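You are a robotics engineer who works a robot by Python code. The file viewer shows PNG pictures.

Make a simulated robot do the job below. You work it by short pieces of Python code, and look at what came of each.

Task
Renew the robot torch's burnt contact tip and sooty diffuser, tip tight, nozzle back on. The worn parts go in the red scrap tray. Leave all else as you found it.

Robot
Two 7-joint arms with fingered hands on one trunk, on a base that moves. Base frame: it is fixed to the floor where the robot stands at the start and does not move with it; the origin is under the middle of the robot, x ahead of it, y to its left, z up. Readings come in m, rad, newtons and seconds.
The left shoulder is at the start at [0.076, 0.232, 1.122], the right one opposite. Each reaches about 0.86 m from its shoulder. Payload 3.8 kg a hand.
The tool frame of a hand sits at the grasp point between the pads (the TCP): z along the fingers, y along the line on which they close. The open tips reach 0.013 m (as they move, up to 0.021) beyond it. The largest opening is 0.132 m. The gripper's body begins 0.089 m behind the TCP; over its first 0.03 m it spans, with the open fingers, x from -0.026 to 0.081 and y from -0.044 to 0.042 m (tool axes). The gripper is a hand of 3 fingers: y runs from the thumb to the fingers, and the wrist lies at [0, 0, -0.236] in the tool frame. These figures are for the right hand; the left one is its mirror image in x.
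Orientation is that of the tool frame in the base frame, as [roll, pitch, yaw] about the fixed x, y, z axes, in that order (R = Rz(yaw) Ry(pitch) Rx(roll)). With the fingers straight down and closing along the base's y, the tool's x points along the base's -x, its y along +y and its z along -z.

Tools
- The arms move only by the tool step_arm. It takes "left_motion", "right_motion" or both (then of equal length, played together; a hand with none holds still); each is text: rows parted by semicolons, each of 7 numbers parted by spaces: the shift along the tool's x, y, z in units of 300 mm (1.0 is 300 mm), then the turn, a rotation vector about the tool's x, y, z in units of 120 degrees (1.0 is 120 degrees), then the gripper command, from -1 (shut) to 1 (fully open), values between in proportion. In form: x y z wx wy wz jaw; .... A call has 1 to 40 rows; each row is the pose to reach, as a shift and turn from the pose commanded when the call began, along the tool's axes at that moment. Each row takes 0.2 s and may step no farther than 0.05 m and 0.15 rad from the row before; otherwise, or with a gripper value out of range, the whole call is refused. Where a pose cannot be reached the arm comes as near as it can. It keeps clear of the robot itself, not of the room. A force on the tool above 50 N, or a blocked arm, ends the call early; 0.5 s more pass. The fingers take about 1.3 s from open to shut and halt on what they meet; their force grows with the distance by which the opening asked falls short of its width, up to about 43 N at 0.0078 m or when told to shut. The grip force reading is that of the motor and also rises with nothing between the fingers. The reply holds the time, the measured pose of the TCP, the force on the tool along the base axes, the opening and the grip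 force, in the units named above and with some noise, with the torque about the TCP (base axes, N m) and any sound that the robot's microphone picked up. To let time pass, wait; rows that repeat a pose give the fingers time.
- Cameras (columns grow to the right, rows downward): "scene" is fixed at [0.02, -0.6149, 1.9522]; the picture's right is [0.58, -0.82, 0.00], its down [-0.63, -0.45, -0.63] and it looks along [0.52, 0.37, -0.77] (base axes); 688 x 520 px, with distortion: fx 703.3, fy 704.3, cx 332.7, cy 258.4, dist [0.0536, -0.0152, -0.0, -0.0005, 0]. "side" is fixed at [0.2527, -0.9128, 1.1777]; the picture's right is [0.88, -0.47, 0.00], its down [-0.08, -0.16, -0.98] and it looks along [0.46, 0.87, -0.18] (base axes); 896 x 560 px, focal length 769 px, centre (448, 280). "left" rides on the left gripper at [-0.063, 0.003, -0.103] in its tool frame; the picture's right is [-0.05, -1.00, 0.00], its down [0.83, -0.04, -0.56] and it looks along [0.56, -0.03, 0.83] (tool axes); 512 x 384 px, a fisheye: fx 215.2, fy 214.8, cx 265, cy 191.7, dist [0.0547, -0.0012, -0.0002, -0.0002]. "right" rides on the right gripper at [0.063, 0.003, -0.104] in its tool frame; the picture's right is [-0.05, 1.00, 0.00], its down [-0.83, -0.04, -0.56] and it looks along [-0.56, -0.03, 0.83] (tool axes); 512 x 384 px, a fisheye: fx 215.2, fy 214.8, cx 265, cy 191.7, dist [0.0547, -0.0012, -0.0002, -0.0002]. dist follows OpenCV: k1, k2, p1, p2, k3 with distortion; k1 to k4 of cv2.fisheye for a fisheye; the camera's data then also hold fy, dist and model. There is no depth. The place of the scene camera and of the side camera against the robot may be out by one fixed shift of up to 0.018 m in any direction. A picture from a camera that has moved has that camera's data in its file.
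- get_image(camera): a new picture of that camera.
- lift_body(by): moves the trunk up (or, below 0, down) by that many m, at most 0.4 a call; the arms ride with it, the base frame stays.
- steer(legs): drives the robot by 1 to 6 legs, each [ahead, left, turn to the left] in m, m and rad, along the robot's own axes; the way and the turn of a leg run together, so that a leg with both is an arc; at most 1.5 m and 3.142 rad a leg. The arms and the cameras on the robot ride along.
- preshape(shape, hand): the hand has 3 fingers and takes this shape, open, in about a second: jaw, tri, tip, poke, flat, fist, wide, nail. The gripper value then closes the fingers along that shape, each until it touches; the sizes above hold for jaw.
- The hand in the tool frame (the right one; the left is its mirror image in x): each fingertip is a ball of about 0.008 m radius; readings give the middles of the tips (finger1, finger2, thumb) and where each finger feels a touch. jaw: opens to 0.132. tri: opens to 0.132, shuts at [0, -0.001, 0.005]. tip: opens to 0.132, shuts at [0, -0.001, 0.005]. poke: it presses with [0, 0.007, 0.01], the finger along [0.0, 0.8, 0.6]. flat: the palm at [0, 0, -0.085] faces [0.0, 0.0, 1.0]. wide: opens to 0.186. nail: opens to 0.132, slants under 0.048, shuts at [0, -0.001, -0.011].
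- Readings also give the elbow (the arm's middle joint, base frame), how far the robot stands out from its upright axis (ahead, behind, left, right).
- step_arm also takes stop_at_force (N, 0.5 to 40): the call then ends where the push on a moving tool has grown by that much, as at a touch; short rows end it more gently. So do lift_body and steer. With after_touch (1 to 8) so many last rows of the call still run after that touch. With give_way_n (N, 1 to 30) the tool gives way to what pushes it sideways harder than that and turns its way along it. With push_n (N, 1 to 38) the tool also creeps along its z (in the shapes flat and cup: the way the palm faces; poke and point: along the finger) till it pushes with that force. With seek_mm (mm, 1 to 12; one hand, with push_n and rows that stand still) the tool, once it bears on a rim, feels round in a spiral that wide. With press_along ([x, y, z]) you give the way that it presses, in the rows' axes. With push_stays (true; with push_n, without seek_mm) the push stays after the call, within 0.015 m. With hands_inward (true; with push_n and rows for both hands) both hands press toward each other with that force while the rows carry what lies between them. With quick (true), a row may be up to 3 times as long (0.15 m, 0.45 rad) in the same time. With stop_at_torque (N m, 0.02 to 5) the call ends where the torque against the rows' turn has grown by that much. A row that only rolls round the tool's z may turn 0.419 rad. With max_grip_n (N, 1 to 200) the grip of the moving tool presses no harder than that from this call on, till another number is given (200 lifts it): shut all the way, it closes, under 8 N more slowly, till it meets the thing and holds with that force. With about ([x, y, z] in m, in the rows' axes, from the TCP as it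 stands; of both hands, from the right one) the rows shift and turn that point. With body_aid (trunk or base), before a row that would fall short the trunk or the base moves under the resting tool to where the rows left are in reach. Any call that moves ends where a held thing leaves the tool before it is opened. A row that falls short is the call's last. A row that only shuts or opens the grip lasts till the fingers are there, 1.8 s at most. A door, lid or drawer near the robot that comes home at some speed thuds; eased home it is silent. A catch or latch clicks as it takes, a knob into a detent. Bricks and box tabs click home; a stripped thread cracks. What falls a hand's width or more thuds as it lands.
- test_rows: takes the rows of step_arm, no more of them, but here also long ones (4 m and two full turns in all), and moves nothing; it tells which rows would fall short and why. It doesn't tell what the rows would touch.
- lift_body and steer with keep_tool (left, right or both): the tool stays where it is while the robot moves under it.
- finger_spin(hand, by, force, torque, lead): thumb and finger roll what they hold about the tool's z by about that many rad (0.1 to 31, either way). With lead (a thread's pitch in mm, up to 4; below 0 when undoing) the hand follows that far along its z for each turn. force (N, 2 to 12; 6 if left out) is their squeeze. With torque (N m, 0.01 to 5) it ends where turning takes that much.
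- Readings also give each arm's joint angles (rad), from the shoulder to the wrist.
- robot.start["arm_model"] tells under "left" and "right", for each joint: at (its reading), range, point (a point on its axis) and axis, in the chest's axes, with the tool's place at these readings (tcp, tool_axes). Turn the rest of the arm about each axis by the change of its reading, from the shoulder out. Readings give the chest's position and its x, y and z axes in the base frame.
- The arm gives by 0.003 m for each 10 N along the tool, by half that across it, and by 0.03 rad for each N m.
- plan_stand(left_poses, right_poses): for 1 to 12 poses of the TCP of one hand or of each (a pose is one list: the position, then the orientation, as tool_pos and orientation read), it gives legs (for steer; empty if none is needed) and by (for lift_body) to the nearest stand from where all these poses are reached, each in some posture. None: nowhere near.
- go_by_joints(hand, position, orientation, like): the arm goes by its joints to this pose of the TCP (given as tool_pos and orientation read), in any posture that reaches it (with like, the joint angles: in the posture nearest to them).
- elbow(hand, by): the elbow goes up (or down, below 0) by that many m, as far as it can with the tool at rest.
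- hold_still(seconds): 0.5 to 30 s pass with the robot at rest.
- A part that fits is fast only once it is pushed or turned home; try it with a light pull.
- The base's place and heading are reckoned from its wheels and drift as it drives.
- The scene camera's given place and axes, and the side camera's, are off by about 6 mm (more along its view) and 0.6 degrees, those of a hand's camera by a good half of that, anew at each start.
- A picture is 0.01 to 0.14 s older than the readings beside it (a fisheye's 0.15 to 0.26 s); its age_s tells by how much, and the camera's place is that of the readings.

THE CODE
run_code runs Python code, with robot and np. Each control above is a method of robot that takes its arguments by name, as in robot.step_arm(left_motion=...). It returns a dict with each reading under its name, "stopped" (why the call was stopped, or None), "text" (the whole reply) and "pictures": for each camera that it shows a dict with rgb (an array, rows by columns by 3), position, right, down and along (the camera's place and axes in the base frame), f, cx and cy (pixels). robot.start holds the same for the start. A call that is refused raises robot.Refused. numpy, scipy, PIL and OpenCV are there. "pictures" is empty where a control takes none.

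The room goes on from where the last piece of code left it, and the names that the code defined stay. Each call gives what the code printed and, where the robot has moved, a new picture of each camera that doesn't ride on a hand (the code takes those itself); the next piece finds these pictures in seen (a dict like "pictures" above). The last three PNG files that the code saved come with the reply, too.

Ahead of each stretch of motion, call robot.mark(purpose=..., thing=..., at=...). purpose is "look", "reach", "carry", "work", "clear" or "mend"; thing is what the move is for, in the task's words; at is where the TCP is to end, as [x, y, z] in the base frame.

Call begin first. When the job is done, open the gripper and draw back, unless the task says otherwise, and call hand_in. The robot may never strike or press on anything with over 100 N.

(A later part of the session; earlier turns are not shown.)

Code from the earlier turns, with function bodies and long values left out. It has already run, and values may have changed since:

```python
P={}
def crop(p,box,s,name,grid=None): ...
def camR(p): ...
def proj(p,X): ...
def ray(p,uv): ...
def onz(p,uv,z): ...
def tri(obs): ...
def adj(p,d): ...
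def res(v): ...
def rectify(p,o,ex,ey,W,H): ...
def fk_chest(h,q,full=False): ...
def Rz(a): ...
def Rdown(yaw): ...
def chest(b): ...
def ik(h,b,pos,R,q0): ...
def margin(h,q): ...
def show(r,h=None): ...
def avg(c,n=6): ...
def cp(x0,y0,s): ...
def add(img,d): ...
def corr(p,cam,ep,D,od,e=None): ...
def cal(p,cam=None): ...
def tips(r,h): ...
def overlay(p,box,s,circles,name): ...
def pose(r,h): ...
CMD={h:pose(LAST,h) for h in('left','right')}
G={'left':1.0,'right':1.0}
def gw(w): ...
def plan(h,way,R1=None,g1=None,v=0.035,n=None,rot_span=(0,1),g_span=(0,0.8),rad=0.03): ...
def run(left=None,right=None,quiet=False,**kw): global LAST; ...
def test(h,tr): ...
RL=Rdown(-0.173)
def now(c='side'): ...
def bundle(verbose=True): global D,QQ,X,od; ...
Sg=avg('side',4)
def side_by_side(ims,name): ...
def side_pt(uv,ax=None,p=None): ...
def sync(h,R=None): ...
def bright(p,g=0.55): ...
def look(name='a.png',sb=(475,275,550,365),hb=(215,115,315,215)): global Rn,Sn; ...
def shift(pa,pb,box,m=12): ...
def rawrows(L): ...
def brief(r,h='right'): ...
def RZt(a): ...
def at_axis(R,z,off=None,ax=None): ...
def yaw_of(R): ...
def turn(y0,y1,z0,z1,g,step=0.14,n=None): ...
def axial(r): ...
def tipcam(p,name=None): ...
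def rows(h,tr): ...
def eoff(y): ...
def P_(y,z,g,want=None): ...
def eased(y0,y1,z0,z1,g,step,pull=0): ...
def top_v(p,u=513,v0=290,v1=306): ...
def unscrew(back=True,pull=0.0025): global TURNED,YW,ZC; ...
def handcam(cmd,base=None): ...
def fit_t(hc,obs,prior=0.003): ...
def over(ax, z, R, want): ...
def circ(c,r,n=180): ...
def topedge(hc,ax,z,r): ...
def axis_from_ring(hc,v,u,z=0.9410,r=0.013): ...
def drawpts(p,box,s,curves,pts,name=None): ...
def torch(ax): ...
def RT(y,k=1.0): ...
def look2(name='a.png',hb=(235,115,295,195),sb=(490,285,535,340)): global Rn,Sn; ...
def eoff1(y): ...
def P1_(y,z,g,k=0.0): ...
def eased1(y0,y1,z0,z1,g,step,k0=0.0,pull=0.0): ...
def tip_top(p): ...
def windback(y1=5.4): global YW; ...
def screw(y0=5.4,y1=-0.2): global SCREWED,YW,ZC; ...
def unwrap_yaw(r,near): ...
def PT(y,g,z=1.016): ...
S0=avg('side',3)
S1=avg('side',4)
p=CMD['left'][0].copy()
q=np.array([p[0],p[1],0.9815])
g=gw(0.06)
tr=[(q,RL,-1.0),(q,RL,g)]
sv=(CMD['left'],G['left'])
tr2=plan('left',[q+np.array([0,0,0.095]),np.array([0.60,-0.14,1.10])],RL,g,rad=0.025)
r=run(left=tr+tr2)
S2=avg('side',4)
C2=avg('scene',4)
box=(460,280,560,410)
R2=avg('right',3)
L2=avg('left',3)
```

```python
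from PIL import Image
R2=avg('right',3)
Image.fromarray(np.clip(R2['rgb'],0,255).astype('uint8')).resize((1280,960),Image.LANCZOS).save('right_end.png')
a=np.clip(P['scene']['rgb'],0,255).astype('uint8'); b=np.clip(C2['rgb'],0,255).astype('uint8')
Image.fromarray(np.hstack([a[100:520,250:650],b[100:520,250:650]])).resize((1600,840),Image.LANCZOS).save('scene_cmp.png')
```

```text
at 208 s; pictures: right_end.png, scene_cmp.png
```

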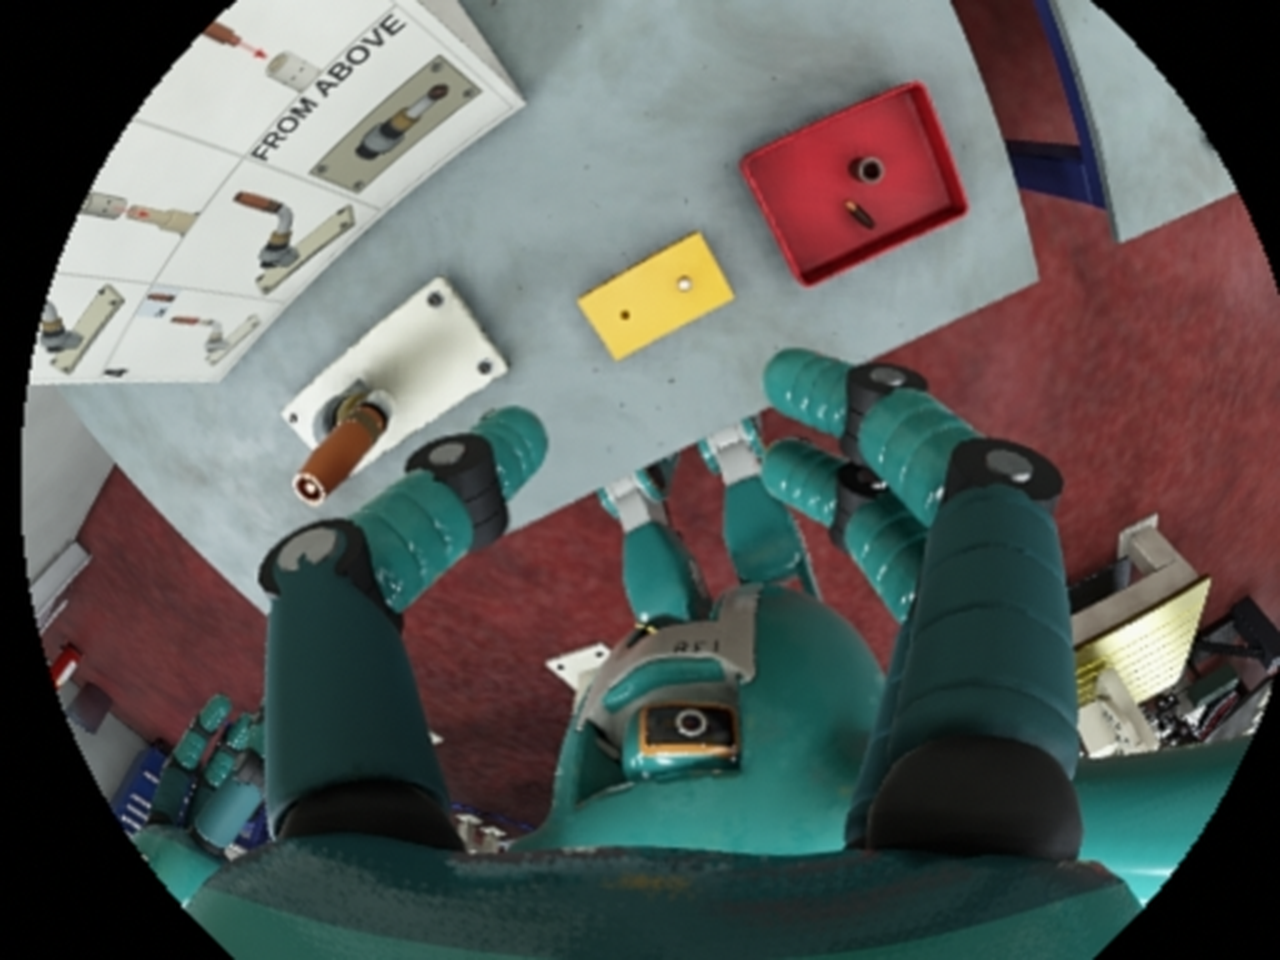

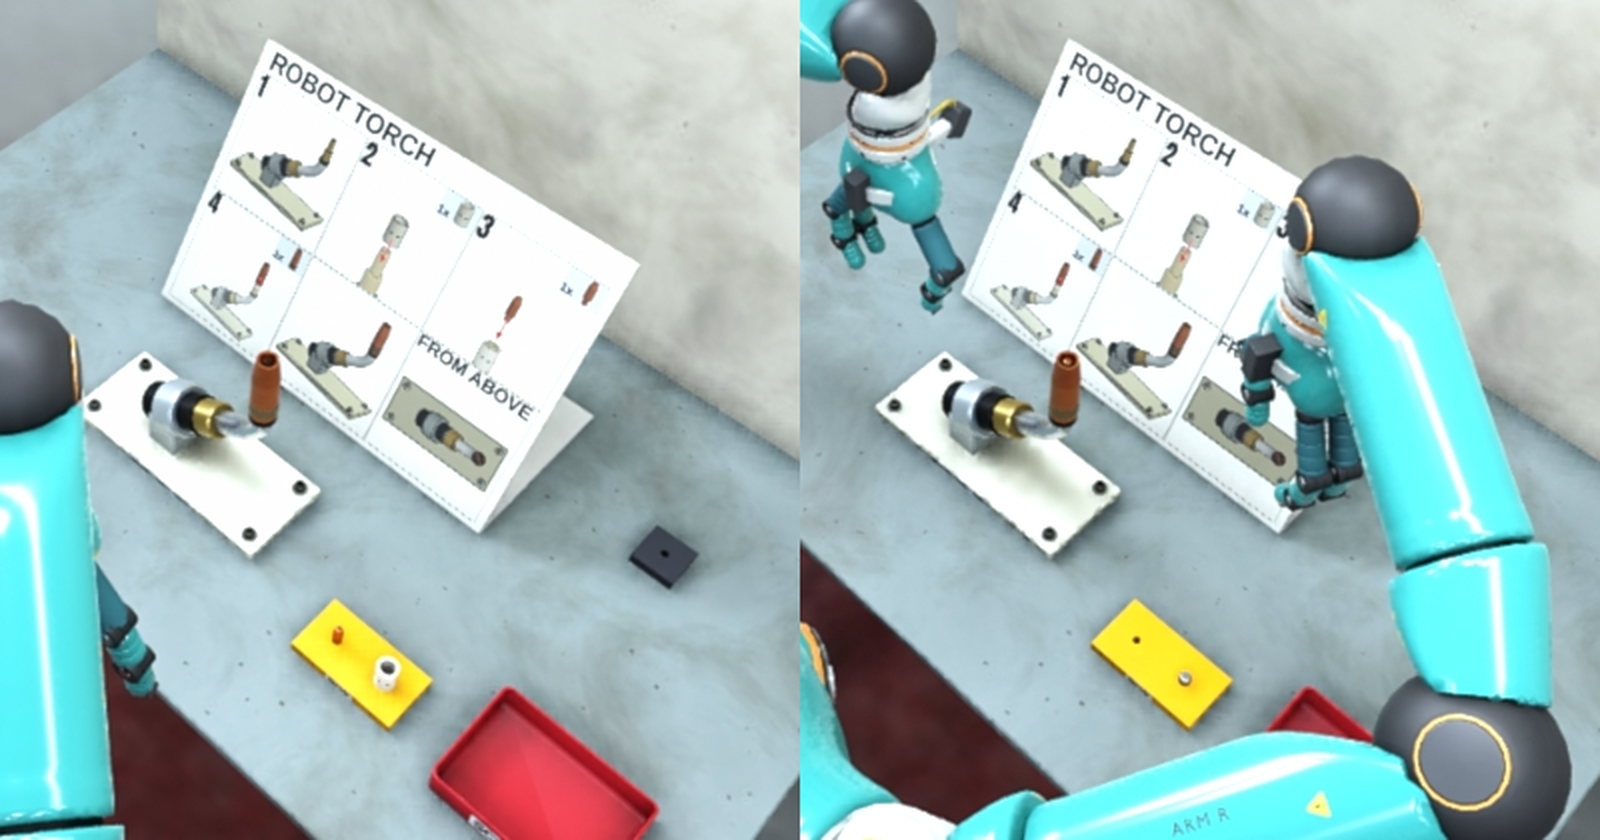

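Request:
hand_in()

```text
Handed in.
```

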